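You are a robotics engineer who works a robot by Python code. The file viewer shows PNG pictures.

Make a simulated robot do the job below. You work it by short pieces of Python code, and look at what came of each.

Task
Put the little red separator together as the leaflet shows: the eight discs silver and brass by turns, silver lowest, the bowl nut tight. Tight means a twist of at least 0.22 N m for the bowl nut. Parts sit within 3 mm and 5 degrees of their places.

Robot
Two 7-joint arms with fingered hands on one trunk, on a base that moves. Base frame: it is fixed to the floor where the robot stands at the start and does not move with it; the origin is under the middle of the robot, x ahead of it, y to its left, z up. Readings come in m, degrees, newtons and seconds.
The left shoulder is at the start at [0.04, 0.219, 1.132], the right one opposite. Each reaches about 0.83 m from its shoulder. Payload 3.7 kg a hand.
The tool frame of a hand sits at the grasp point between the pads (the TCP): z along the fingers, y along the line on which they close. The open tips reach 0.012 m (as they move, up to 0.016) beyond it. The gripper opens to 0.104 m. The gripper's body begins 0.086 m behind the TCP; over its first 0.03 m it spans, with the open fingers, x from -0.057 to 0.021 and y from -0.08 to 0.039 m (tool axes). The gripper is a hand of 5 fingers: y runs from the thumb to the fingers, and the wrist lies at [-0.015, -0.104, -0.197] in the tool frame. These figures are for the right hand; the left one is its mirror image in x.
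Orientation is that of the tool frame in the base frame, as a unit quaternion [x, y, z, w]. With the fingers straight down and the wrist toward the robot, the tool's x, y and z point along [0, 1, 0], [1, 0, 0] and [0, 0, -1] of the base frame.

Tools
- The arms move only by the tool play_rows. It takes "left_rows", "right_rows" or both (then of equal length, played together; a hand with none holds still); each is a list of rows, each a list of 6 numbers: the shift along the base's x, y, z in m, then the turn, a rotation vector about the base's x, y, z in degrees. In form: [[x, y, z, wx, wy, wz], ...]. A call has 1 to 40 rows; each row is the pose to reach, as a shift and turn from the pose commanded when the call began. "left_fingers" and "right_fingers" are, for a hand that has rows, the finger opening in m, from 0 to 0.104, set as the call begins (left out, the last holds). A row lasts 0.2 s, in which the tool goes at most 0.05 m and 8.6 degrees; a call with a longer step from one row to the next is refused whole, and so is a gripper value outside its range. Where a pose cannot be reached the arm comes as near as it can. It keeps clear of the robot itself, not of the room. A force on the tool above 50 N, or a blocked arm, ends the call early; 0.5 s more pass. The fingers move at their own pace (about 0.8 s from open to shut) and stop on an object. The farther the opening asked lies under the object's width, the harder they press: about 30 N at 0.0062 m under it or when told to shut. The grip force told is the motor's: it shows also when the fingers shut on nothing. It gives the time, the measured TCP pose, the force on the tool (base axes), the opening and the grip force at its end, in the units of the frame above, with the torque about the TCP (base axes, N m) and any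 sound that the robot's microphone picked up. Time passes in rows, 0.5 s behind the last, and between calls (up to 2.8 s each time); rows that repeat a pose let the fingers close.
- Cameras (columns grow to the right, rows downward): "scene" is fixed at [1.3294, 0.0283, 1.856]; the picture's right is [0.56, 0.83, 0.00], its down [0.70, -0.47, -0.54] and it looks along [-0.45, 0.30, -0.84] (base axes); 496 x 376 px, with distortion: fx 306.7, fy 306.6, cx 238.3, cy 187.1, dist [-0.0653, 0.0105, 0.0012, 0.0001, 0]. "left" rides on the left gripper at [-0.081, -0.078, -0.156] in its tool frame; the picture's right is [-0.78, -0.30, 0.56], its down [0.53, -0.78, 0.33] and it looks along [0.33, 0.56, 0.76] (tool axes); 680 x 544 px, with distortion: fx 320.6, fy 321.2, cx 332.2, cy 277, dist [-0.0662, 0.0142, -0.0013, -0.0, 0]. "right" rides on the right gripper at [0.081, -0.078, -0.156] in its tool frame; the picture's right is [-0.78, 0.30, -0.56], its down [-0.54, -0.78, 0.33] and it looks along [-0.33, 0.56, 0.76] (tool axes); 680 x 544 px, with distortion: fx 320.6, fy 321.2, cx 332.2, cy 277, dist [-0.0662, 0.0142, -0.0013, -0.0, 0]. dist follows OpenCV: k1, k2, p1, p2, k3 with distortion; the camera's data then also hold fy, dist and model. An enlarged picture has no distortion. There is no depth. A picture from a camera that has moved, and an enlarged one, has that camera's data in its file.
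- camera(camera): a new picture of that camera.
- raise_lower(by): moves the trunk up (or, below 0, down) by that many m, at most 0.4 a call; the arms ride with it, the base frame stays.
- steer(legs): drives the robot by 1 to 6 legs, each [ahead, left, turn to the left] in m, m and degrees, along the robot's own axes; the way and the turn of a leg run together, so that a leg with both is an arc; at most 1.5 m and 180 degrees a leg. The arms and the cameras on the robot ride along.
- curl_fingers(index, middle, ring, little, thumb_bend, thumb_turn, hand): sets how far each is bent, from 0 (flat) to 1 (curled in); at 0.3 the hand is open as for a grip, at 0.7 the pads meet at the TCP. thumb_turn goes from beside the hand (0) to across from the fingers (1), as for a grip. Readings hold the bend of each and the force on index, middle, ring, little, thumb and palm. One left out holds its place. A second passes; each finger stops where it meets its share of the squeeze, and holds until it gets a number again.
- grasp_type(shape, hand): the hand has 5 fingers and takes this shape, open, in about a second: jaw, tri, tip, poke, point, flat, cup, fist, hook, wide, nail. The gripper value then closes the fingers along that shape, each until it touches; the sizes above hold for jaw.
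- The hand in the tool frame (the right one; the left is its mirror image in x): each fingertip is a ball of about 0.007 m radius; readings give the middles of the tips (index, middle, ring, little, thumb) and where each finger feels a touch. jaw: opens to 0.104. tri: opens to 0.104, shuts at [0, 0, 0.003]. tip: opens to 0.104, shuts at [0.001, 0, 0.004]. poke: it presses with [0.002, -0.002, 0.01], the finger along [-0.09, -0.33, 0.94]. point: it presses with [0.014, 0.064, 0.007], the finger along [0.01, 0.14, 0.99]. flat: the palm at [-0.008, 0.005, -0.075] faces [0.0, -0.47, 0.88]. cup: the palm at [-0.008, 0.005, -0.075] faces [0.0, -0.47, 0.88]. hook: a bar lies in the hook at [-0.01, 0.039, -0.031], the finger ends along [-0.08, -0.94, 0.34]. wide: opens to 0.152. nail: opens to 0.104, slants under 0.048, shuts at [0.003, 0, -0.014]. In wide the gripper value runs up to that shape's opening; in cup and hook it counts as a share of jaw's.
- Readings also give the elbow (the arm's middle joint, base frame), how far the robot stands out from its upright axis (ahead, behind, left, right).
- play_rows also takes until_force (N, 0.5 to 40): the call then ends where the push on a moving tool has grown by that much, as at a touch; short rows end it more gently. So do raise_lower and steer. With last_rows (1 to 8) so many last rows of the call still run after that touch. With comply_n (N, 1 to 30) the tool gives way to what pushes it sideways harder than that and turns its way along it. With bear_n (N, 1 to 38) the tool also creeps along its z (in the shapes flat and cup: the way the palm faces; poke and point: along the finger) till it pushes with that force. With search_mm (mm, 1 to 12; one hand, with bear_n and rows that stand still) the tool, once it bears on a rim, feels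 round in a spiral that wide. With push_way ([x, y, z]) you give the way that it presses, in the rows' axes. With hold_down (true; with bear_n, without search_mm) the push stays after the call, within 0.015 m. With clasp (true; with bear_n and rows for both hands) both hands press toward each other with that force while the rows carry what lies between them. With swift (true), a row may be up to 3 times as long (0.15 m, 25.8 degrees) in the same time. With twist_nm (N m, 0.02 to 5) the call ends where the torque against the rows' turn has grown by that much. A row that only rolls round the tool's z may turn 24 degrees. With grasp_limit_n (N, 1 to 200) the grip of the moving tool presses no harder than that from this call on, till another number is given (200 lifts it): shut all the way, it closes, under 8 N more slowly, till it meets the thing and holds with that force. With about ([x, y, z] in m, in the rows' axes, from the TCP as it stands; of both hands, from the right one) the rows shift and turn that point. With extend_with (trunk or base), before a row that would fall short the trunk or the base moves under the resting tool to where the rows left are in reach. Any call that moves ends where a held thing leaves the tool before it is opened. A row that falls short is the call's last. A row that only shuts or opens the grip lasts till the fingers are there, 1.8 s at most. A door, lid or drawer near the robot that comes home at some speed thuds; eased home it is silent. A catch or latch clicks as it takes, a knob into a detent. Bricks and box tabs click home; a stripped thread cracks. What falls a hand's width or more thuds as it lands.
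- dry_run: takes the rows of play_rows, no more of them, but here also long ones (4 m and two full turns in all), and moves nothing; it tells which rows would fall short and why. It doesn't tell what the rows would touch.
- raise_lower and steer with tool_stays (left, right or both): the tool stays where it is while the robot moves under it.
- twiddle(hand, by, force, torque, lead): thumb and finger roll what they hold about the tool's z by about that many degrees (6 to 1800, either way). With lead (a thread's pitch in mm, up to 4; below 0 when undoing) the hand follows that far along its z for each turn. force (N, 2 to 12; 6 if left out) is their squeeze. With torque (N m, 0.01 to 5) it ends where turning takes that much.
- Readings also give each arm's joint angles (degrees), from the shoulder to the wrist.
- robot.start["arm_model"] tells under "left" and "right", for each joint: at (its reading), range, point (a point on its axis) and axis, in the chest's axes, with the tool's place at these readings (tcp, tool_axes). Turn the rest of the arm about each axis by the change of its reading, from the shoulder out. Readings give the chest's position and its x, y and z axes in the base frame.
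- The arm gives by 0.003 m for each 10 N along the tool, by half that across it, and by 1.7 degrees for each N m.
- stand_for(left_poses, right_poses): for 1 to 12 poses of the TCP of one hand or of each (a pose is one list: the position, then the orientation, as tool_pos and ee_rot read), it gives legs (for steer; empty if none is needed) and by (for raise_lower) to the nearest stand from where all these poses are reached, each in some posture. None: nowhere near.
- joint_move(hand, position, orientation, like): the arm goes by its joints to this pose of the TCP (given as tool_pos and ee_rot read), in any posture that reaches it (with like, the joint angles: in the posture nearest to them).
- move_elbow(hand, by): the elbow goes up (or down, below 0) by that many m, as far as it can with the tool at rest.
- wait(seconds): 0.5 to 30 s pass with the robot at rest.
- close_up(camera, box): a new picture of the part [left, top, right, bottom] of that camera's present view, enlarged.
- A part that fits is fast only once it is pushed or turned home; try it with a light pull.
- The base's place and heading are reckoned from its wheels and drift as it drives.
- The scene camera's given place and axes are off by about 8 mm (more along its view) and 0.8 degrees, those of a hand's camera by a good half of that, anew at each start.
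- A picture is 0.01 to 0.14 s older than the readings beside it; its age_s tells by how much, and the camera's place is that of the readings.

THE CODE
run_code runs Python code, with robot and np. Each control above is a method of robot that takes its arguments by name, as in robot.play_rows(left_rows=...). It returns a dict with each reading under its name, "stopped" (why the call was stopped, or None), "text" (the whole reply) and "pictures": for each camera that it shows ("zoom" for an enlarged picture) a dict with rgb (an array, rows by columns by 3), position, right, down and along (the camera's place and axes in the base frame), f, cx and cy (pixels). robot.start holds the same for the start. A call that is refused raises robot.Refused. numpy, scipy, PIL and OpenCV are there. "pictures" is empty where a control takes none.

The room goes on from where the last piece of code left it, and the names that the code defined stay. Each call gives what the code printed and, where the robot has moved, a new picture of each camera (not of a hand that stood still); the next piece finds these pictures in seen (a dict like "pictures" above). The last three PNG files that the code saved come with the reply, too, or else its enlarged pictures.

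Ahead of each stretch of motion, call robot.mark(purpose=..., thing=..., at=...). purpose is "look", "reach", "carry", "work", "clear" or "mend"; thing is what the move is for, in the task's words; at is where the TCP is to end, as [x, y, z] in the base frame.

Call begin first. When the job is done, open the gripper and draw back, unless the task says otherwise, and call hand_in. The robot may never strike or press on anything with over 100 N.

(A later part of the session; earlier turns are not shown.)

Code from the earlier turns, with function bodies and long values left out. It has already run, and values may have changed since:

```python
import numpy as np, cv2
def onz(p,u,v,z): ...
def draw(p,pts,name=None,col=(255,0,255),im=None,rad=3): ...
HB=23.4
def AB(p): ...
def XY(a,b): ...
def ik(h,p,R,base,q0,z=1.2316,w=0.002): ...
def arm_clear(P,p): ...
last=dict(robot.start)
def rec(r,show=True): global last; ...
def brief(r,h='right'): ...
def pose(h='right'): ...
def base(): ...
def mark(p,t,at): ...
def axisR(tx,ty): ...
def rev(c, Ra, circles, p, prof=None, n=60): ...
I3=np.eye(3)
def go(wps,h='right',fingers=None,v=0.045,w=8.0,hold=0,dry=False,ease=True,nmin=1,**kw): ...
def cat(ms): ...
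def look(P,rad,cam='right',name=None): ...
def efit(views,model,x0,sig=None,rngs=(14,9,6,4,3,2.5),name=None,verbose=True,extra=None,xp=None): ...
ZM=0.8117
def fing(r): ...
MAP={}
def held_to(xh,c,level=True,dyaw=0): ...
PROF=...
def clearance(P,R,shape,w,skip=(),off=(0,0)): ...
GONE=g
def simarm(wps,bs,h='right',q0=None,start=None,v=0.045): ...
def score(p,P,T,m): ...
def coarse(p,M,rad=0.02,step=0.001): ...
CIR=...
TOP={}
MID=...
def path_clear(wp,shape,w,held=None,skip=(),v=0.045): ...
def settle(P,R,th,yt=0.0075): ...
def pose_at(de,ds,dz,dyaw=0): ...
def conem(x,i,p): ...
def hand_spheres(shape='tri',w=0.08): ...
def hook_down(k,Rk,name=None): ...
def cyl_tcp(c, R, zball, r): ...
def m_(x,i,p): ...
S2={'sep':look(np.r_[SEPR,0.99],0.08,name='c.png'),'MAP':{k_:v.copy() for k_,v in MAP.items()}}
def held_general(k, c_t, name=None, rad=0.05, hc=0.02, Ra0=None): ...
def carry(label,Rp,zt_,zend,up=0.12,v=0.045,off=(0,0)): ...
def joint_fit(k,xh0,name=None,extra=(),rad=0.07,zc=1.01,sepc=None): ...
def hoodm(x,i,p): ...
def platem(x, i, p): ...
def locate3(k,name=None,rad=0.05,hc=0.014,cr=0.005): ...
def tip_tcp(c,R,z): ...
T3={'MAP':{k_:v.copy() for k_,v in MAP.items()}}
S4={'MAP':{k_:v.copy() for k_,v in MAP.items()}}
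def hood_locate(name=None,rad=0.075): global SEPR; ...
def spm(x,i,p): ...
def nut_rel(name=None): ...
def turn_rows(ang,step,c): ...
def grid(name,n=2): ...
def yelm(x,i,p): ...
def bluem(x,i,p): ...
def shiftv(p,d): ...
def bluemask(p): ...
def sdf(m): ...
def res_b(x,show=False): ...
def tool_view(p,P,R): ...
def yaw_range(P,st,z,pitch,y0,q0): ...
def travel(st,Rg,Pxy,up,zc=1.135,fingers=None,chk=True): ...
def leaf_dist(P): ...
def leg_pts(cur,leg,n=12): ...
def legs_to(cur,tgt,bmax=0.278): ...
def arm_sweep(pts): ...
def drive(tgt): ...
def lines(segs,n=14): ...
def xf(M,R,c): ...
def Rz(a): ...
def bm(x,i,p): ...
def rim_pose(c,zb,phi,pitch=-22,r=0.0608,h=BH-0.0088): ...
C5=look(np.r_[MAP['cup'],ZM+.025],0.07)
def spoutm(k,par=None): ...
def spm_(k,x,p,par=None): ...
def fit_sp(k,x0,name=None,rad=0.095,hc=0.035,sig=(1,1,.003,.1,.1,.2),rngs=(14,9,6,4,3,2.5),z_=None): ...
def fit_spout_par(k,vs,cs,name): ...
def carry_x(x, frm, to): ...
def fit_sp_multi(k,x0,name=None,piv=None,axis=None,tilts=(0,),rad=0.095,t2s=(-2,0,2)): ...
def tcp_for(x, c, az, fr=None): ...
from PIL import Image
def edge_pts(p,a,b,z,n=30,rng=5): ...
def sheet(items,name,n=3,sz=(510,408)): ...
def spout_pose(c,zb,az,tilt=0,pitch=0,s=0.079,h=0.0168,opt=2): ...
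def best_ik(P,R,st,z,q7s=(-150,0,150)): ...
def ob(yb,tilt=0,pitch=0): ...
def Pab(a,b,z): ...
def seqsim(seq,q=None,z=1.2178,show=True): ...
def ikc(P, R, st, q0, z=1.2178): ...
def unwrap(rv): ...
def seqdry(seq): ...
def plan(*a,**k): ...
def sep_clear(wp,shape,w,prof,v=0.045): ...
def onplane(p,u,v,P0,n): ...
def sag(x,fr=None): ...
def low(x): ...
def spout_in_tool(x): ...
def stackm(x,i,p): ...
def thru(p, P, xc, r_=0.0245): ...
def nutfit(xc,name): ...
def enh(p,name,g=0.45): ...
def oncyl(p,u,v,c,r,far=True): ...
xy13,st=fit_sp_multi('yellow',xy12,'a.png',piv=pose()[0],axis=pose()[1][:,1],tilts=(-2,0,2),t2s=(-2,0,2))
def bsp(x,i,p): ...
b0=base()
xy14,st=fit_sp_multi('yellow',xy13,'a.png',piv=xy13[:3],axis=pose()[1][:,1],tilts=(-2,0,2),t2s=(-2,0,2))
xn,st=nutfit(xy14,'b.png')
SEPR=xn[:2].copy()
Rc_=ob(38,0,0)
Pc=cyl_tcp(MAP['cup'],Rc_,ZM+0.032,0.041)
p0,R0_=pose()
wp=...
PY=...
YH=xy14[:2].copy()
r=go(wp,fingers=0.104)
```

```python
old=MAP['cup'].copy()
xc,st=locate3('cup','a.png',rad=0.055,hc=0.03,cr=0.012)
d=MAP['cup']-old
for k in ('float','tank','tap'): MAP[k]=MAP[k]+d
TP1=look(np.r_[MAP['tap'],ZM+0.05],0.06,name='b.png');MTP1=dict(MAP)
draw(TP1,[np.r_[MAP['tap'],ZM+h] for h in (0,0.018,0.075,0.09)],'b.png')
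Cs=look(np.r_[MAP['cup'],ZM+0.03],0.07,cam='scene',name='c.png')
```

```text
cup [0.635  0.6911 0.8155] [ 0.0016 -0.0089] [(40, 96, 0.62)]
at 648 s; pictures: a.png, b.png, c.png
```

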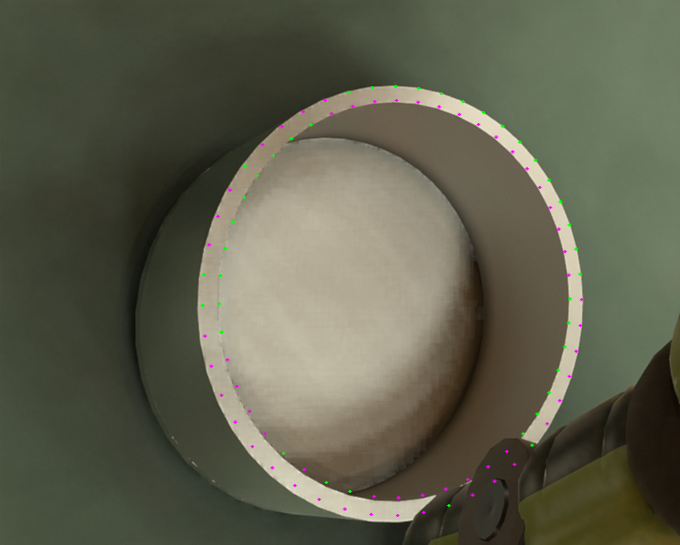

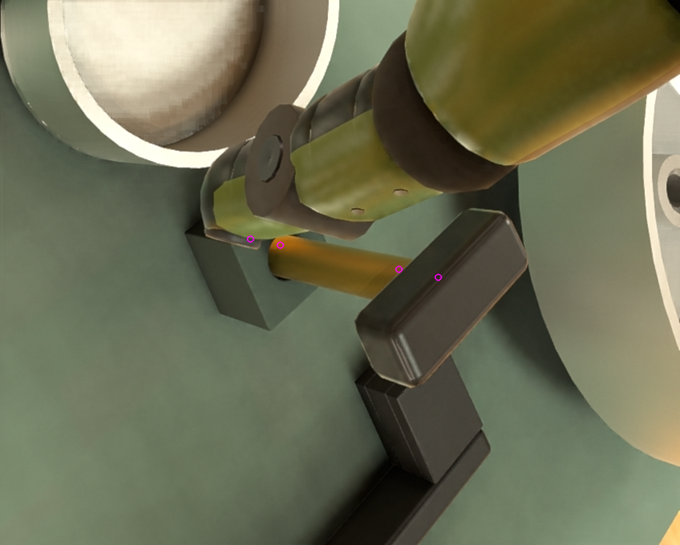

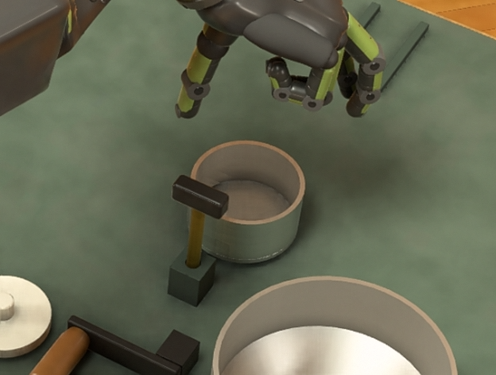

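```python
C6=look(np.r_[MAP['cup'],ZM+0.03],0.055)
views=[C6,C5,MID['cup'],S4['cup'],S2['cup'],TOP['cup'],T3['cup']]
def topc(c,ro,ri,H,p): return rev(np.r_[c,0],I3,[(ro,H,'all'),(ri,H,'all')],p,None,n=60)
c0=[]
for p in views:
    best=None
    g=onz(p,p['rgb'].shape[1]/2,p['rgb'].shape[0]/2,ZM+.03)[:2] if p is C6 else MAP['cup']
    for H in (0.8587,0.862,0.865):
        M=topc(g,0.0408,0.0378,H,p);d=coarse(p,M,0.022,0.001);s_=score(p,M[0]+np.r_[d,0],M[1],M[2])
        if best is None or s_>best[0]: best=(s_,g+d,H)
    x,st=efit([p],lambda x,i,p:topc(x[:2],0.0408,0.0376,x[2],p),np.r_[best[1],best[2]],sig=[1,1,.02],rngs=(6,4,3,2.5),verbose=False);c0.append(x);print(x,st,round(p['position'][2]-x[2],3))
x0=np.r_[0.0408,0.0376,np.mean([c[2] for c in c0]),np.concatenate([c[:2] for c in c0])]
x,st=efit(views,lambda x,i,p:topc(x[3+2*i:5+2*i],x[0],x[1],x[2],p),x0,rngs=(6,4,3,2.5),name='a.png')
im=np.array(Image.open('a.png'));Image.fromarray(im[:,:680*3]).save('a.png');cupx=x
```

```text
[0.6333 0.6905 0.8652] [(94, 120, 0.67)] 0.23
[0.6342 0.6942 0.8638] [(105, 120, 0.63)] 0.213
[0.6341 0.6945 0.8637] [(67, 120, 0.46)] 0.204
[0.6287 0.6931 0.8621] [(100, 120, 0.64)] 0.153
[0.6244 0.693  0.8637] [(91, 120, 0.63)] 0.186
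[0.635  0.6947 0.8708] [(62, 120, 0.3)] 0.43
[0.6288 0.6947 0.8717] [(74, 120, 0.56)] 0.424
fit [0.0421 0.0385 0.8578 0.6369 0.691  0.6313 0.6892 0.6348 0.6916 0.6361 0.6955 0.6284 0.6912 0.6354 0.6917 0.6333 0.6962] [(105, 120, 0.45), (116, 120, 0.35), (101, 120, 0.52), (25, 120, 0.53), (115, 120, 0.34), (99, 120, 0.37), (111, 120, 0.3)]
at 650 s; pictures: none, as the robot has not moved
```

```python
CIR['cup']=([(0.0421,0.046,'all'),(0.0385,0.046,'all')],None);PROF['cup']=[(0.0421,0),(0.0421,0.046)]
MAP['cup']=cupx[3:5].copy();MAP['cup']+=0
xc,st=locate3('cup','a.png',rad=0.055,hc=0.03,cr=0.003)
for p,c in [(views[0],cupx[3:5]),(views[1],cupx[5:7]),(views[2],cupx[7:9]),(views[4],cupx[11:13])]:
    hs=np.arange(0.0,0.02,0.00025)
    s1=[score(p,*rev(np.r_[c,ZM],I3,[(0.0385,h,'far')],p,None,n=90)) for h in hs];s2=[score(p,*rev(np.r_[c,ZM],I3,[(0.0421,h,'near')],p,None,n=90)) for h in hs]
    print('floor',hs[np.argmax(s1)],'lower edge',hs[np.argsort(s2)[-3:]])
r=robot.camera(camera='scene')['pictures']['scene'];Ys=look(np.r_[SEPR,1.02],0.11,cam='scene',name='c.png')
```

```text
cup [0.6366 0.6909 0.8125] [-0.0003 -0.0001] [(87, 96, 0.18)]
floor 0.00825 lower edge [0.004  0.0035 0.0037]
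floor 0.00825 lower edge [0.004  0.0045 0.0043]
floor 0.00825 lower edge [0.006  0.0055 0.0057]
floor 0.00825 lower edge [0.0035 0.0037 0.004 ]
at 653 s; pictures: a.png, c.png
```

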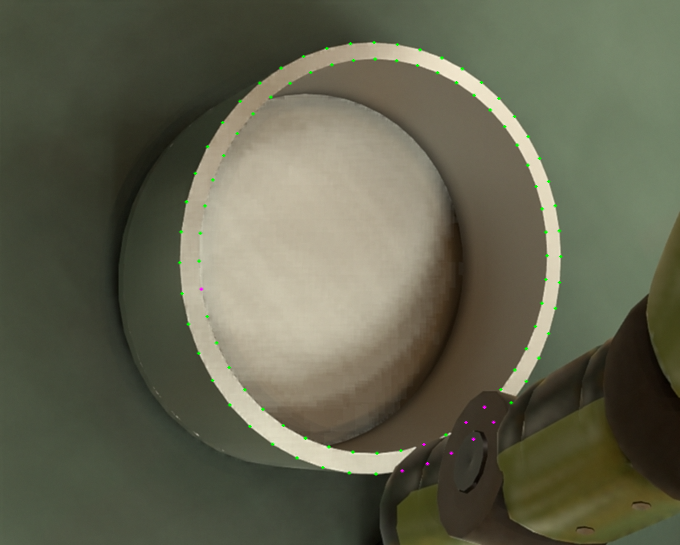

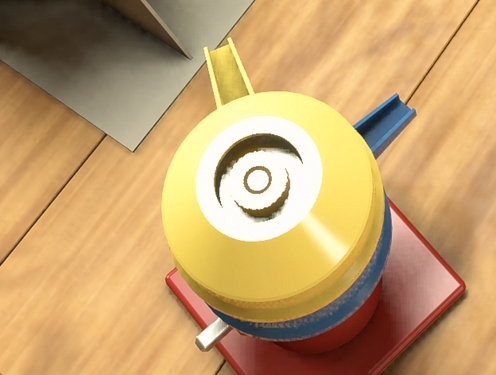

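```python
Rc_=ob(40,0,0);Pc=cyl_tcp(MAP['cup'],Rc_,xc[2]+0.030,0.0421)
wp=[(Pc+[0,0,0.05],Rc_),(Pc,Rc_)]
path_clear(wp,'tri',0.104,v=0.02);simarm(wp,base())
assert go(wp,dry=True,v=0.025)
mark('reach','grey cup',Pc)
r=go(wp,v=0.025,until_force=6);fing(r)
xc,st=locate3('cup','a.png',rad=0.055,hc=0.03,cr=0.003)
p_,R_=pose();print(R_.T@(np.r_[xc[:2],xc[2]+.03]-p_))
```

```text
hand (np.float64(0.0086), 'cup') mat 0.0231 held (9, '')
arm axis to leaflet 0.096 at 1 / 2 ik err 0.0 q end [  26.   84.  -57.  108. -148.   49.  -98.] elbow [-0.04  0.8 ] 1.18
5 rows: every row is in reach
t 658.7 stop: None | pos [0.6348 0.6895 0.8442] F [-0.2  0.2  0.9] w 0.0964 gf 0.1
   q [  25.5   84.4  -56.9  108.3 -148.5   48.9  -97.7] elbow AB [-0.041  0.801] 1.1834 base [0.1915, 0.2428, 95.0] chest z 1.2207
[0.0, 0.0, 0.1, 0.0, 0.0, 0.0] [0.0085, 0.0583, 0.0035] [-0.0084, 0.0584, 0.0039] [0.0013, -0.0591, 0.0013] None
cup [0.6357 0.6908 0.8125] [-0.0009 -0.0001] [(61, 96, 0.21)]
[-0.0002  0.0016  0.0017]
at 659 s; pictures: scene, right, a.png
```

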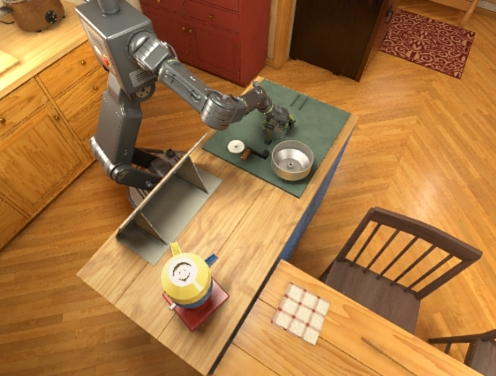

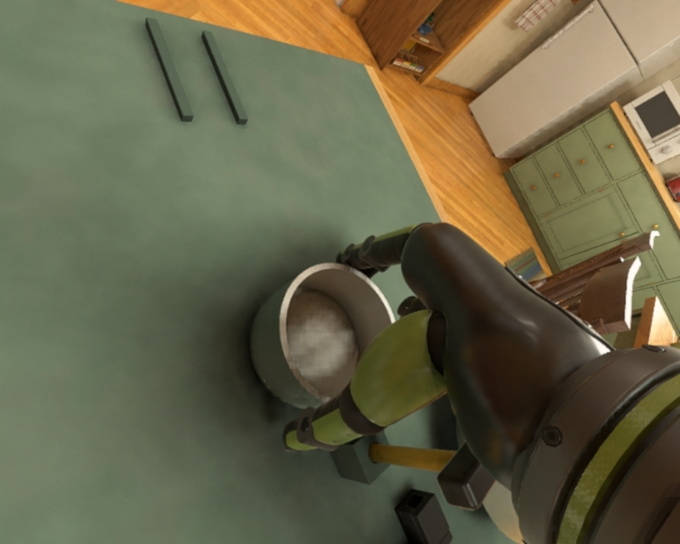

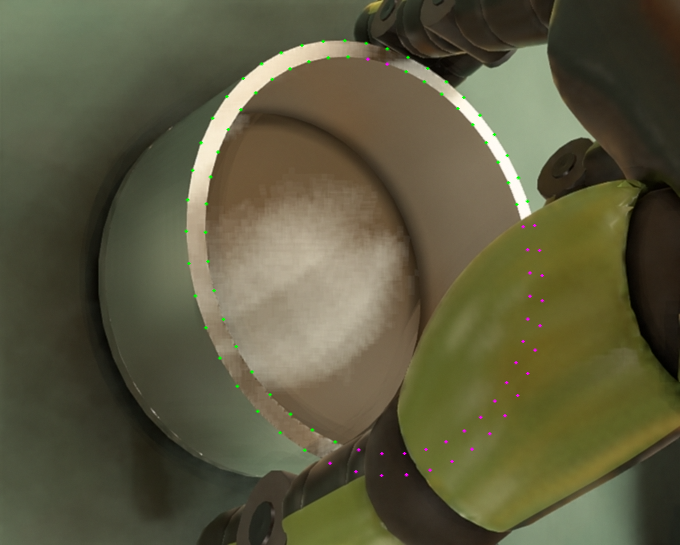

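```python
CR1=look(np.r_[XY(-0.262,0.885),ZM+0.01],0.035,name='b.png');TP2=look(np.r_[MAP['tap'],ZM+0.05],0.06);MTP2=dict(MAP)
r=go([(pose()[0],None)],fingers=0,grasp_limit_n=11);fing(r)
xh,st=held_general('cup',pose()[1].T@(np.r_[xc[:2],xc[2]]-pose()[0]),'a.png',rad=0.055,hc=0.03);fr=pose()
ct=fr[1].T@(xh[:3]-fr[0])
Rq=ob(-42,0,0);Pq=np.r_[YH,1.063+0.035]-Rq@ct
wp=[(fr[0]+[0,0,0.11],fr[1]),(Pab(-0.2,0.92,1.04),ob(15,0,0)),(Pab(0.1,0.96,1.13),ob(-20,0,0)),(Pab(0.3,0.966,1.14),ob(-38,0,0)),(Pq,Rq)]
a_=np.linspace(0,2*np.pi,24,endpoint=False);HT=(np.vstack([np.c_[0.042*np.cos(a_),0.042*np.sin(a_),0*a_+h_] for h_ in(0,0.046)])+xh[:3]-fr[0])@fr[1]
path_clear(wp,'tri',0.085,held=HT,skip=('cup',));simarm(wp,base());go(wp,dry=True)
```

```text
t 662.7 stop: None | pos [0.6346 0.6896 0.8446] F [0.5 0.4 0.9] w 0.0886 gf 0.0
   q [  25.6   84.4  -56.9  108.4 -148.5   48.9  -97.7] elbow AB [-0.044  0.802] 1.1825 base [0.1915, 0.2428, 95.0] chest z 1.2207
[0.4, 0.0, 0.0, 0.0, 0.5, 0.0] [0.0076, 0.053, 0.0046] [-0.009, 0.0469, 0.004] [0.0001, -0.0517, 0.0026] [[0.0081, 0.0383, -0.0161], None, None, None, None]
held [0.6351 0.689  0.8124] tilt [ 0.3 -0.1] rel tcp [ 0.0005 -0.0006 -0.0322] [(59, 96, 0.19)]
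hand (np.float64(0.0173), 'tap') mat 0.0372 held (0.0111, 'tap')
arm axis to leaflet 0.102 at 0 / 26 ik err 0.0 q end [  84.  137.  -65.   37. -113.   70. -167.] elbow [0.17 0.64] 1.25
26 rows: every row is in reach
at 663 s; pictures: scene, right, b.png, a.png
```

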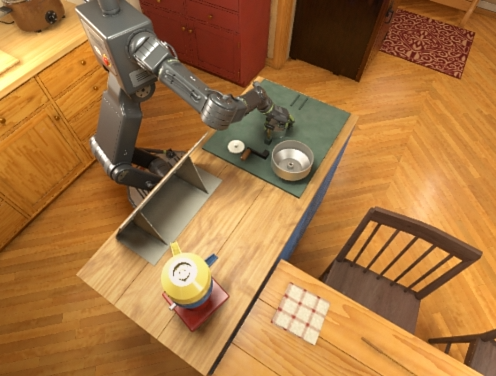

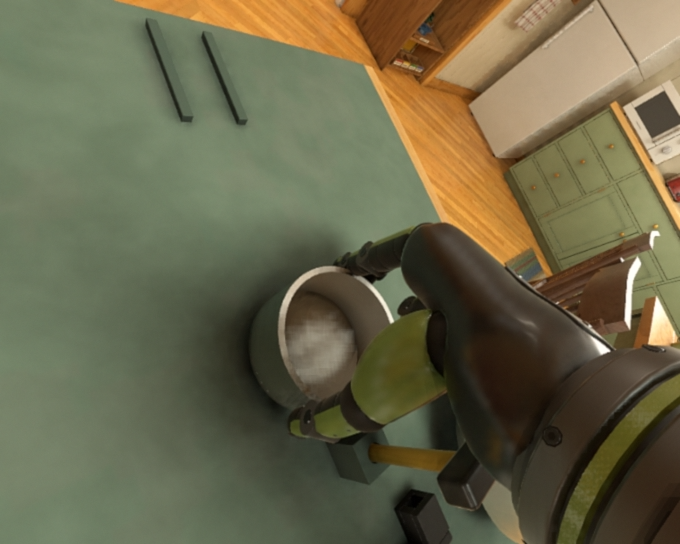

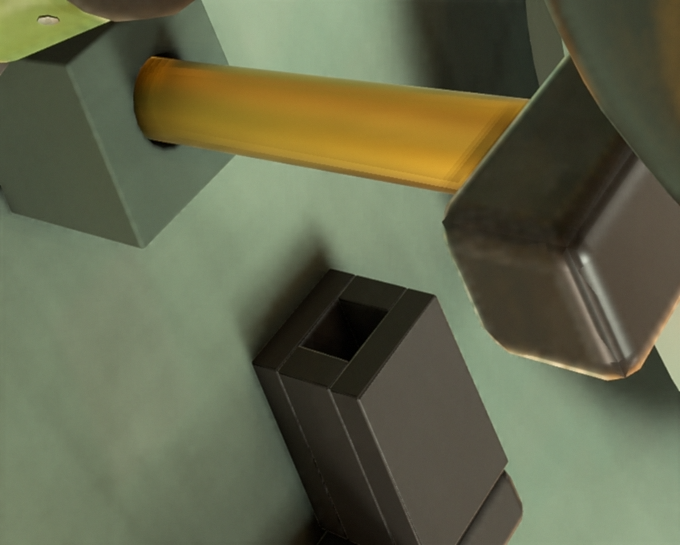

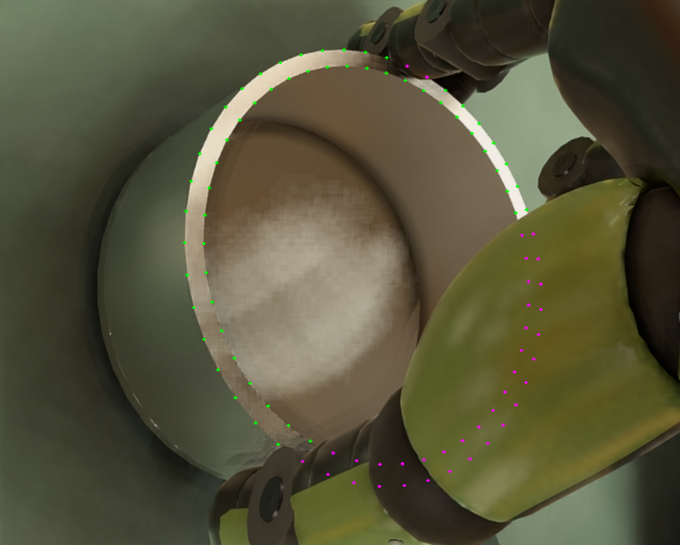

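```python
r=robot.wait(seconds=0.5);rec(r,False);brief(r);fing(r);print(r['right_bend'])
xh,st=held_general('cup',ct,'a.png',rad=0.055,hc=0.03);fr=pose()
Cs=look(np.r_[MAP['cup'],ZM+0.04],0.07,cam='scene',name='c.png')
```

```text
t 663.2 stop: None | pos [0.6348 0.6896 0.8446] F [ 0.1 -0.2  0.6] w 0.0861 gf 10.7
   q [  25.6   84.4  -56.9  108.4 -148.5   48.9  -97.7] elbow AB [-0.044  0.802] 1.1825 base [0.1915, 0.2428, 95.0] chest z 1.2207
[0.0, 1.1, 0.1, 0.0, 1.5, 0.1] [0.0079, 0.0531, 0.0056] [-0.0091, 0.0444, 0.0034] [-0.0003, -0.0506, 0.0034] [None, [-0.0062, 0.0384, 0.0037], None, None, [0.0014, -0.0435, -0.0157]]
[0.34, 0.42, 0.95, 0.96, 0.37, 0.98]
held [0.6345 0.6881 0.8128] tilt [ 0.1 -0. ] rel tcp [-0.0003 -0.0015 -0.0318] [(64, 96, 0.29)]
at 663 s; pictures: scene, a.png, c.png
```

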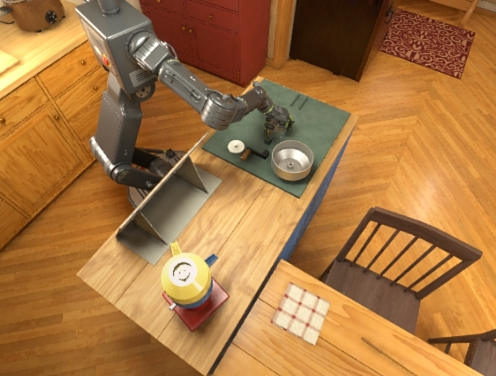

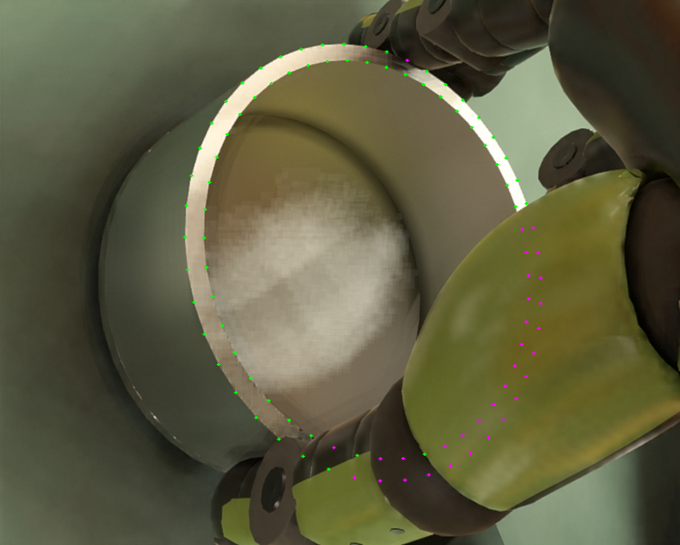

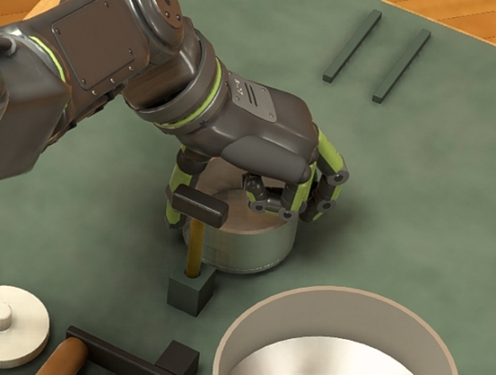

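```python
r=robot.wait(seconds=1.0);rec(r,False);brief(r);fing(r);print(r['right_bend'])
xh,st=held_general('cup',ct,'a.png',rad=0.055,hc=0.03);fr=pose()
```

```text
t 664.2 stop: None | pos [0.635  0.6897 0.8447] F [0.1 0.3 1.3] w 0.0842 gf 10.5
   q [  25.5   84.4  -56.9  108.3 -148.6   48.8  -97.7] elbow AB [-0.044  0.802] 1.1825 base [0.1915, 0.2428, 95.0] chest z 1.2207
[6.9, 5.1, 0.0, 0.0, 11.0, 0.0] [0.0083, 0.0502, 0.0048] [-0.009, 0.0433, 0.0036] [0.0004, -0.0477, 0.0031] [[0.0074, 0.0379, -0.0162], [-0.0067, 0.0391, 0.0037], None, None, [-0.0002, -0.0434, 0.0028]]
[0.34, 0.42, 1.0, 1.0, 0.38, 0.99]
held [0.6351 0.6894 0.8125] tilt [ 0.2 -0.1] rel tcp [ 0.0001 -0.0003 -0.0322] [(61, 96, 0.22)]
at 664 s; pictures: scene, a.png
```

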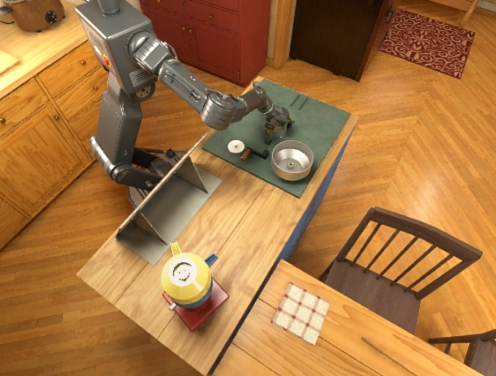

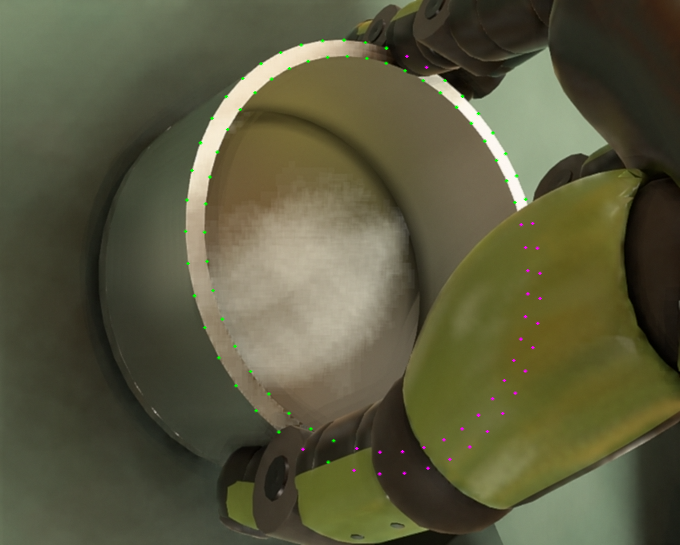

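```python
ct=fr[1].T@(xh[:3]-fr[0])
Rq=ob(-62,0,0);Pq=np.r_[YH,1.063]-Rq@ct
mark('carry','grey cup',Pq)
r=go([(fr[0]+[0,0,0.03],None)],v=0.015);fing(r)
xh,st=held_general('cup',ct,'a.png',rad=0.055,hc=0.03);fr=pose();print(fr[1].T@(xh[:3]-fr[0]),ct)
```

```text
t 665.2 stop: None | pos [0.6354 0.6894 0.8747] F [ 0.  -0.2 -0.4] w 0.0842 gf 11.2
   q [  27.3   87.5  -55.1  111.4 -144.    50.9 -100.2] elbow AB [-0.036  0.805] 1.1977 base [0.1915, 0.2428, 95.0] chest z 1.2207
[6.4, 4.8, 0.1, 0.0, 11.0, 0.0] [0.0083, 0.0502, 0.0048] [-0.009, 0.0433, 0.0036] [0.0, -0.0491, 0.0026] [[0.0092, 0.0387, -0.0147], [-0.0073, 0.0377, 0.0043], None, None, [0.0001, -0.0434, 0.0017]]
held [0.6353 0.6888 0.8425] tilt [0.  0.1] rel tcp [-0.0001 -0.0006 -0.0322] [(61, 96, 0.28)]
[-0.0001 -0.0007  0.0322] [-0.0002 -0.0004  0.0322]
at 665 s; pictures: scene, right, a.png
```

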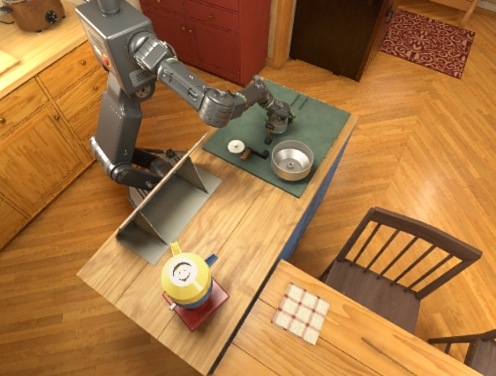

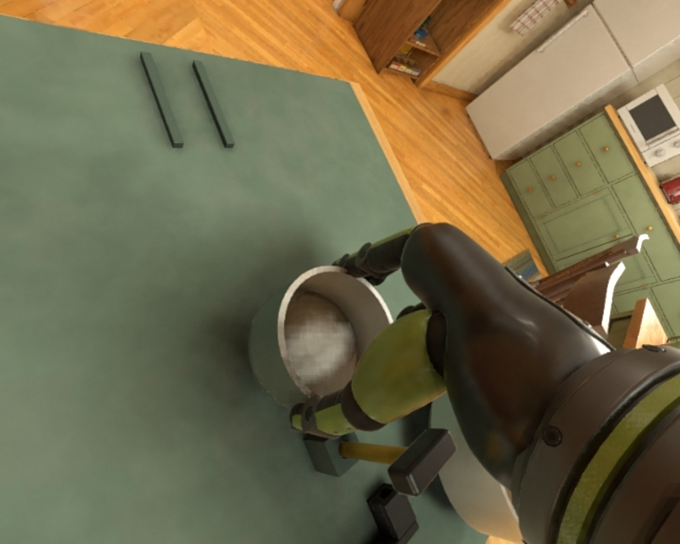

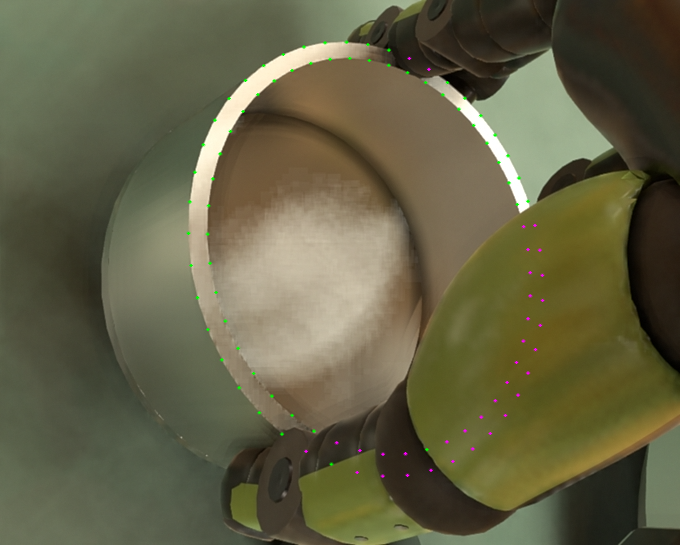

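```python
ct=fr[1].T@(xh[:3]-fr[0]);Pq=np.r_[YH,1.063]-Rq@ct
wp=[(fr[0]+[0,0,0.09],fr[1]),(Pab(-0.2,0.92,1.05),ob(10,0,0)),(Pab(0.1,0.96,1.135),ob(-32,0,0)),(Pab(0.3,0.966,1.14),ob(-56,0,0)),(Pq+[0,0,0.026],Rq)]
path_clear(wp,'tri',0.085,held=HT,skip=('cup',));simarm(wp,base());assert go(wp,dry=True)
r=go(wp);fing(r);GONE.add('cup')
xh,st=held_general('cup',ct,'a.png',rad=0.055,hc=0.03);fr=pose()
def behind_cyl(p,P,c,r_,z0,z1):
    o=np.array(p['position']);Q=P[:,None]+(o-P)[:,None]*np.linspace(0.0,1,120)[None,:,None]
    return ((np.hypot(Q[...,0]-c[0],Q[...,1]-c[1])<r_)&(Q[...,2]>z0)&(Q[...,2]<z1)).any(1)
def yel_locate(name,occ=None,rad=0.08):
    global YH
    z_=look(np.r_[YH,1.045],rad)
    def m_(x,i,p):
        P,T,m=rev(x[:3],I3,CIR['yellow'][0][1:],p,CIR['yellow'][1],n=96)
        if occ: m=m&~behind_cyl(p,P,*occ)
        return P,T,m
    x0=np.r_[YH,1.0067];x0[:2]+=coarse(z_,m_(x0,0,z_),0.005,0.0005)
    x,st=efit([z_],m_,x0,sig=[1,1,.0008],rngs=(6,4,2.5),name=name,verbose=False);print('yellow',x,x[:2]-YH,st);YH=x[:2].copy();return x
xyl=yel_locate('b.png',(xh[:2],0.044,xh[2]+0.002,xh[2]+0.048));print('yellow-cup',xyl[:2]-xh[:2])
```

```text
hand (np.float64(0.0285), 'tap') mat 0.0667 held (0.0107, 'tap')
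arm axis to leaflet 0.117 at 0 / 26 ik err 0.0 q end [  79.  136.  -75.   39. -113.   71. -140.] elbow [0.16 0.65] 1.27
26 rows: every row is in reach
t 671.4 stop: None | pos [1.0417 0.0345 1.1203] F [ 0.4  0.  -1.1] w 0.0841 gf 11.6
   q [  81.5  135.1  -71.5   39.  -118.6   73.1 -141.2] elbow AB [0.157 0.654] 1.2574 base [0.1915, 0.2428, 95.0] chest z 1.2205
[5.0, 5.0, 0.0, 0.1, 9.7, 0.1] [0.0085, 0.0498, 0.0049] [-0.0077, 0.0433, 0.004] [0.0, -0.048, 0.0036] [[0.0084, 0.0379, -0.0149], [-0.0053, 0.0381, 0.0037], None, None, [0.0007, -0.0423, 0.0015]]
held [1.0427 0.0354 1.0873] tilt [ 1.7 -1.1] rel tcp [ 0.001   0.0009 -0.033 ] [(55, 96, 0.28)]
yellow [1.0426 0.0329 1.0055] [ 0.0038 -0.002 ] [(52, 60, 0.35)]
yellow-cup [-0.0001 -0.0026]
at 671 s; pictures: scene, right, a.png, b.png
```

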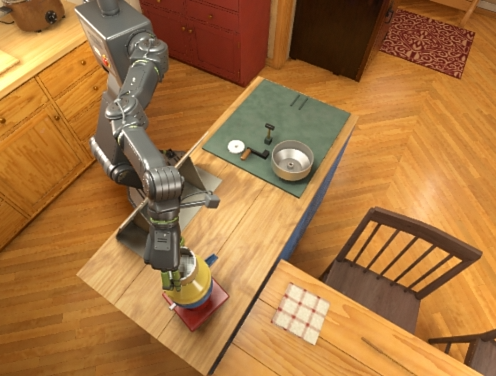

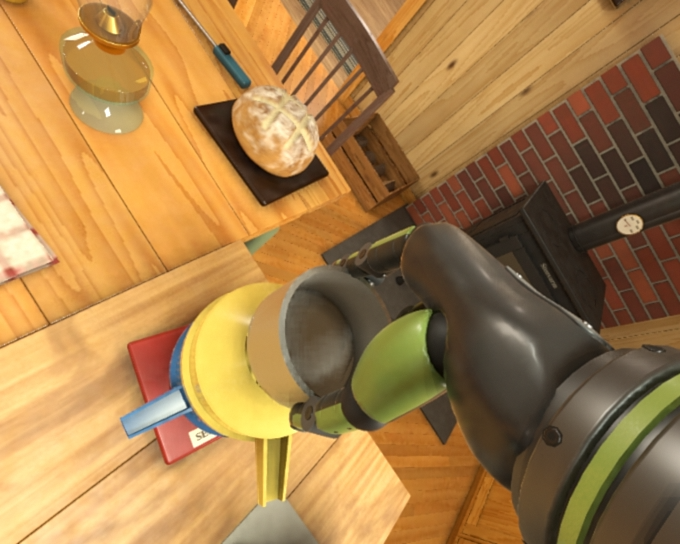

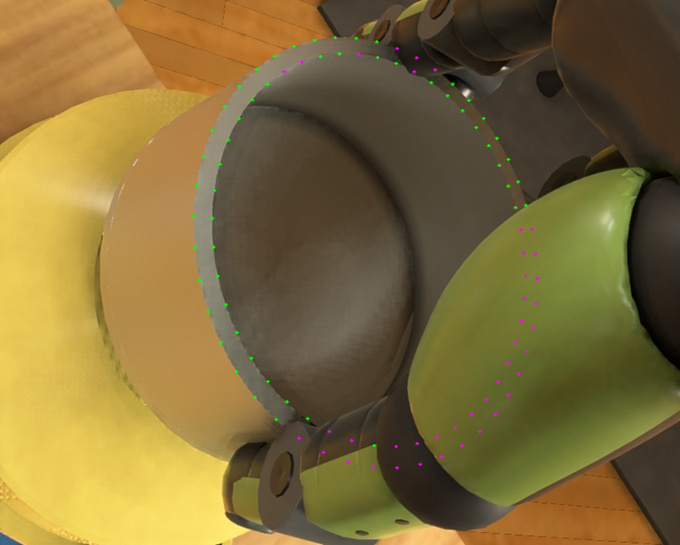

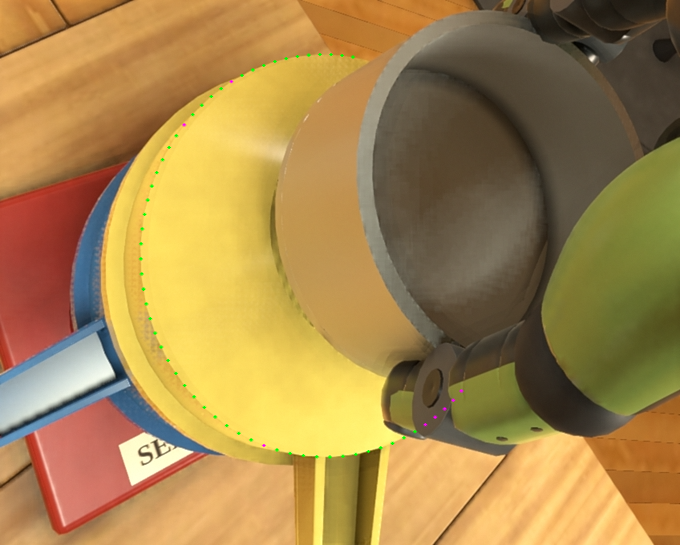

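```python
def cupm(x,i,p):
    Ra=axisR(x[3],x[4]);A=rev(x[:3],Ra,[(0.0421,0.046,'all'),(0.0385,0.046,'all'),(0.0421,0.004,'near')],p,None,n=72)
    P,T,m=rev(x[:3],Ra,[(0.0385,0.0082,'far')],p,None,n=72)
    o=(np.array(p['position'])-x[:3])@Ra;b=(P-x[:3])@Ra;q=b+(o-b)*((0.046-b[:,2])/(o[2]-b[:,2]))[:,None]
    return cat([A,(P,T,m&(np.hypot(q[:,0],q[:,1])<0.037))])
def cupfit(x0,name):
    z_=look(np.array(x0[:3])+[0,0,0.025],0.055);x,st=efit([z_],cupm,x0,sig=[1,1,.003,.1,.1],rngs=(8,5,3,2.5),name=name,verbose=False)
    print('cup',x[:3],'tilt',np.degrees(x[3:5]).round(1),st);return x
xh=cupfit(xh,'a.png');print(xyl[:2]-xh[:2],fr[1].T@(xh[:3]-fr[0]))
Ys=look(np.r_[SEPR,1.06],0.09,cam='scene',name='c.png')
```

```text
cup [1.0426 0.0358 1.0876] tilt [ 1.9 -1.1] [(132, 204, 0.33)]
[ 0.    -0.003] [ 0.0016 -0.0001  0.0327]
at 671 s; pictures: a.png, c.png
```

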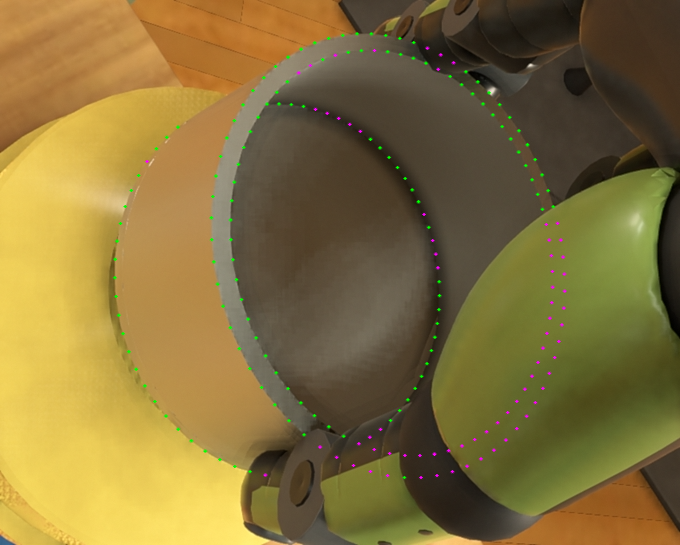

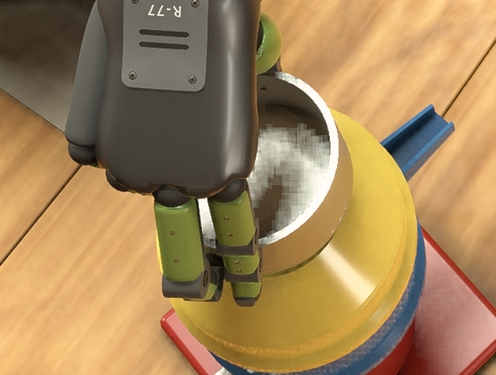

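```python
zt=xyl[2]+0.0604
P1,R1=held_to(xh,np.r_[YH,zt+0.003])
r=go([(P1,R1)],v=0.008,until_force=4);fing(r)
x0=np.r_[pose()[0]+pose()[1]@(fr[1].T@(xh[:3]-fr[0])),0,0]
xh=cupfit(x0,'a.png');fr=pose()
xyl=yel_locate('b.png',(xh[:2],0.044,xh[2]+0.002,xh[2]+0.048));print('yellow-cup',xyl[:2]-xh[:2],xh[2]-xyl[2]-0.0604)
```

```text
t 672.6 stop: None | pos [1.0414 0.032  1.1017] F [ 0.2 -0.8 -1.5] w 0.0841 gf 11.1
   q [  83.3  134.8  -74.8   39.7 -120.    72.1 -140.2] elbow AB [0.16  0.657] 1.2519 base [0.1915, 0.2428, 95.0] chest z 1.2205
[5.0, 4.9, 0.0, 0.0, 9.6, 0.1] [0.0085, 0.0498, 0.0049] [-0.0077, 0.0433, 0.004] [0.0, -0.048, 0.0036] [[0.0079, 0.0374, -0.0156], [-0.0054, 0.0377, 0.0032], None, None, [-0.0003, -0.0432, 0.0022]]
cup [1.0418 0.0323 1.069 ] tilt [ 0.1 -0.2] [(130, 205, 0.35)]
yellow [1.042  0.032  1.0056] [-0.0006 -0.0008] [(54, 61, 0.32)]
yellow-cup [ 0.0002 -0.0003] 0.002999438811264195
at 673 s; pictures: scene, right, a.png, b.png
```

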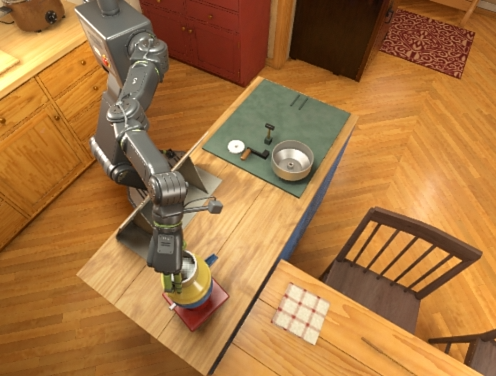

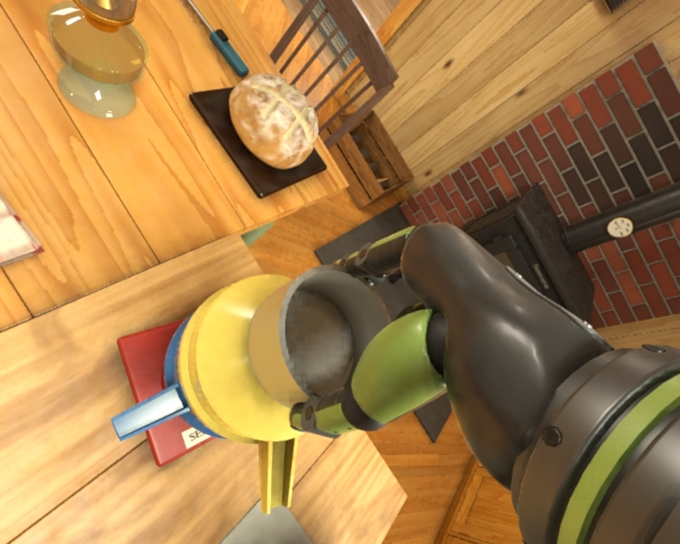

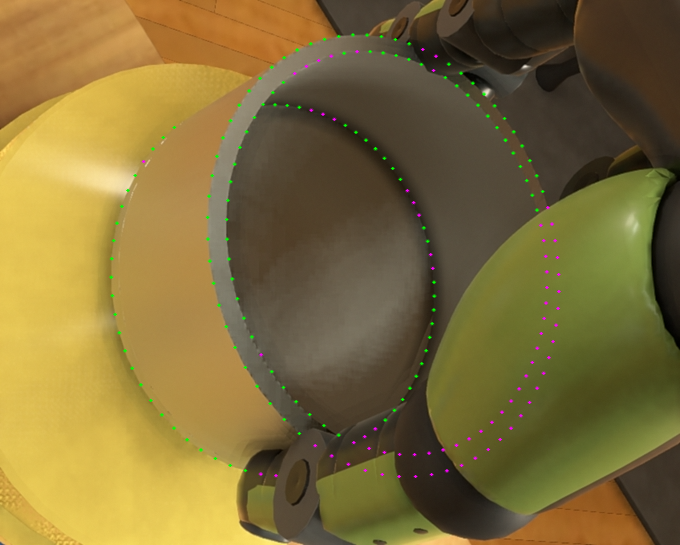

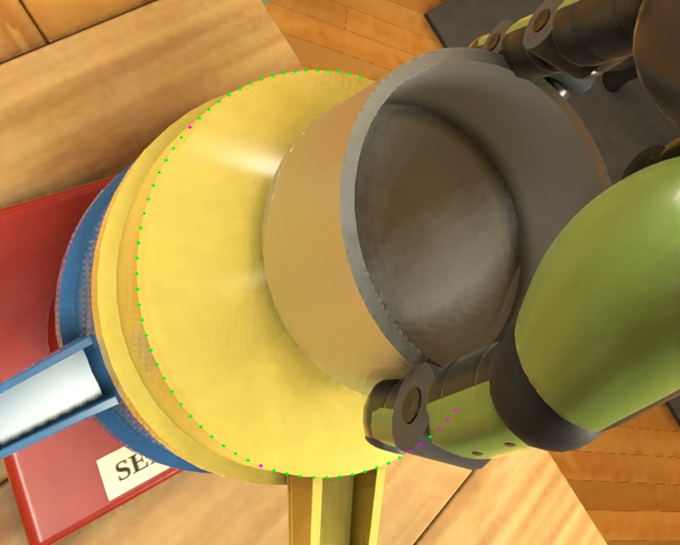

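```python
rows=[[0.0002,-0.0003,-d,0,0,0] for d in (0.002,0.004,0.006,0.0075,0.009,0.0105)]
r=robot.play_rows(right_rows=rows,until_force=4);rec(r,False);brief(r);fing(r);print(r.get('right_moment'))
x0=np.r_[pose()[0]+pose()[1]@(fr[1].T@(xh[:3]-fr[0])),0,0]
xh=cupfit(x0,'a.png');fr=pose()
xyl=yel_locate('b.png',(xh[:2],0.044,xh[2]+0.002,xh[2]+0.048));print('yellow-cup',xyl[:2]-xh[:2],xh[2]-xyl[2]-0.0604)
```

```text
t 674.3 stop: stopped in row 6 (right hand): the force on the tool changed by as much as was asked; the commanded pose now lies on the row's line, as far along as the tool got | pos [1.0403 0.0332 1.0971] F [-0.5  0.7 -1.2] w 0.0841 gf 10.5
   q [  84.   134.9  -75.7   39.9 -120.1   71.7 -139.8] elbow AB [0.159 0.651] 1.2526 base [0.1915, 0.2428, 95.0] chest z 1.2204
[4.3, 5.2, 0.0, 0.0, 9.3, 0.0] [0.0085, 0.0498, 0.0049] [-0.0077, 0.0433, 0.004] [0.0, -0.048, 0.0036] [[0.0084, 0.0382, -0.0143], [-0.0061, 0.0388, 0.004], None, None, [0.0, -0.0436, 0.0021]]
[0.0, 0.04, 0.04]
cup [1.0407 0.0336 1.0644] tilt [ 0.2 -0.1] [(127, 205, 0.32)]
yellow [1.0407 0.0334 1.0065] [-0.0013  0.0014] [(53, 61, 0.28)]
yellow-cup [-0.     -0.0002] -0.002443717682651496
at 674 s; pictures: scene, right, a.png, b.png
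```

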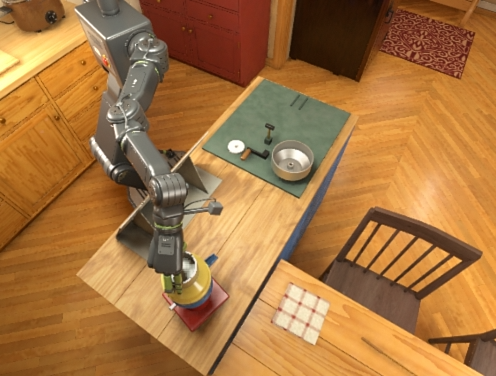

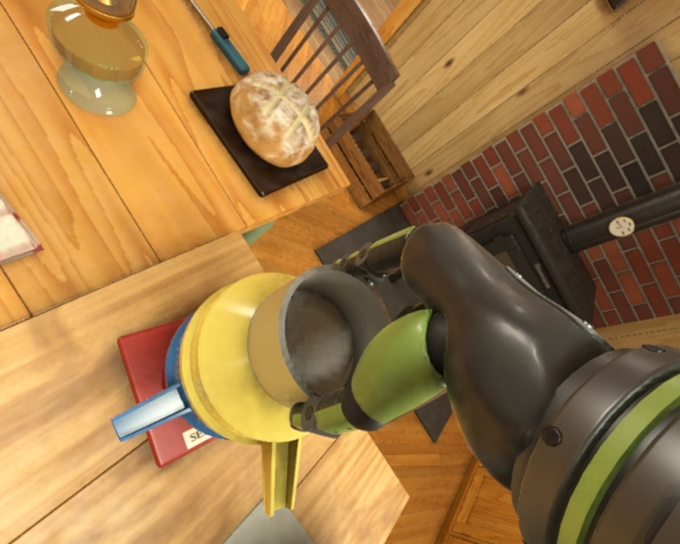

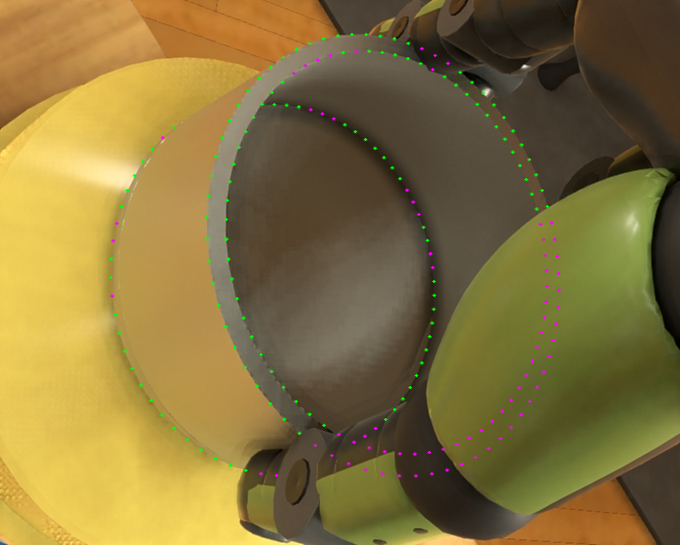

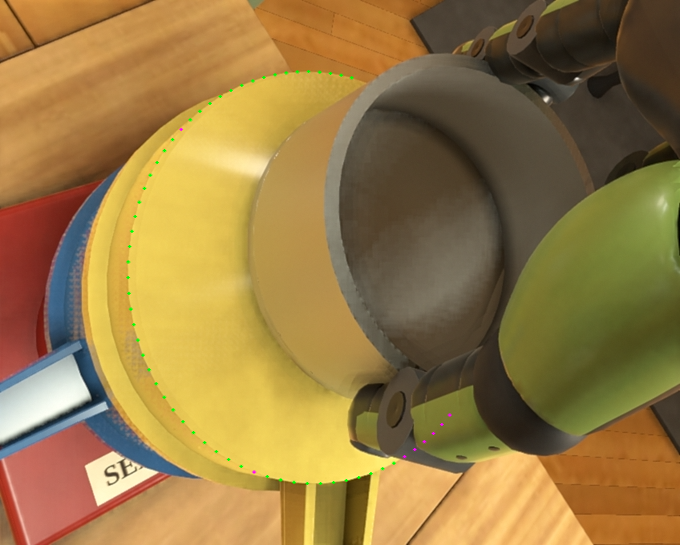

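```python
r=robot.play_rows(right_rows=[[0,0,-0.001,0,0,0],[0,0,-0.0018,0,0,0]],until_force=4);rec(r,False);brief(r)
mark('clear','grey cup',pose()[0]+[0,0,0.05])
r=go([(pose()[0],None)],fingers=0.104);fing(r)
xh=cupfit(xh,'a.png');fr=pose()
xyl=yel_locate('b.png',(xh[:2],0.044,xh[2]+0.002,xh[2]+0.048));print('yellow-cup',xyl[:2]-xh[:2],xh[2]-xyl[2]-0.0604)
```

```text
t 675.6 stop: stopped in row 2 (right hand): the force on the tool changed by as much as was asked; the commanded pose now lies on the row's line, as far along as the tool got | pos [1.0401 0.033  1.0969] F [ 0.  -1.1  1.4] w 0.0843 gf 11.0
   q [  84.   135.   -75.8   40.  -120.    71.6 -139.8] elbow AB [0.159 0.651] 1.2526 base [0.1915, 0.2428, 95.0] chest z 1.2205
t 677.1 stop: None | pos [1.0412 0.0316 1.0961] F [-0.2 -0.3 -0.3] w 0.1027 gf 0.2
   q [  84.1  135.   -75.8   40.1 -120.1   71.6 -139.7] elbow AB [0.16  0.656] 1.2452 base [0.1915, 0.2428, 95.0] chest z 1.2205
[0.0, 0.0, 0.0, 0.0, 0.2, 0.1] [0.0087, 0.0591, 0.0029] [-0.0087, 0.0593, 0.0042] [-0.0004, -0.0594, 0.0016] None
cup [1.0408 0.0327 1.064 ] tilt [ 0.1 -0.1] [(128, 204, 0.38)]
yellow [1.0416 0.0318 1.0062] [ 0.0009 -0.0017] [(49, 60, 0.34)]
yellow-cup [ 0.0008 -0.0009] -0.002582930023115486
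at 677 s; pictures: scene, right, a.png, b.png
```

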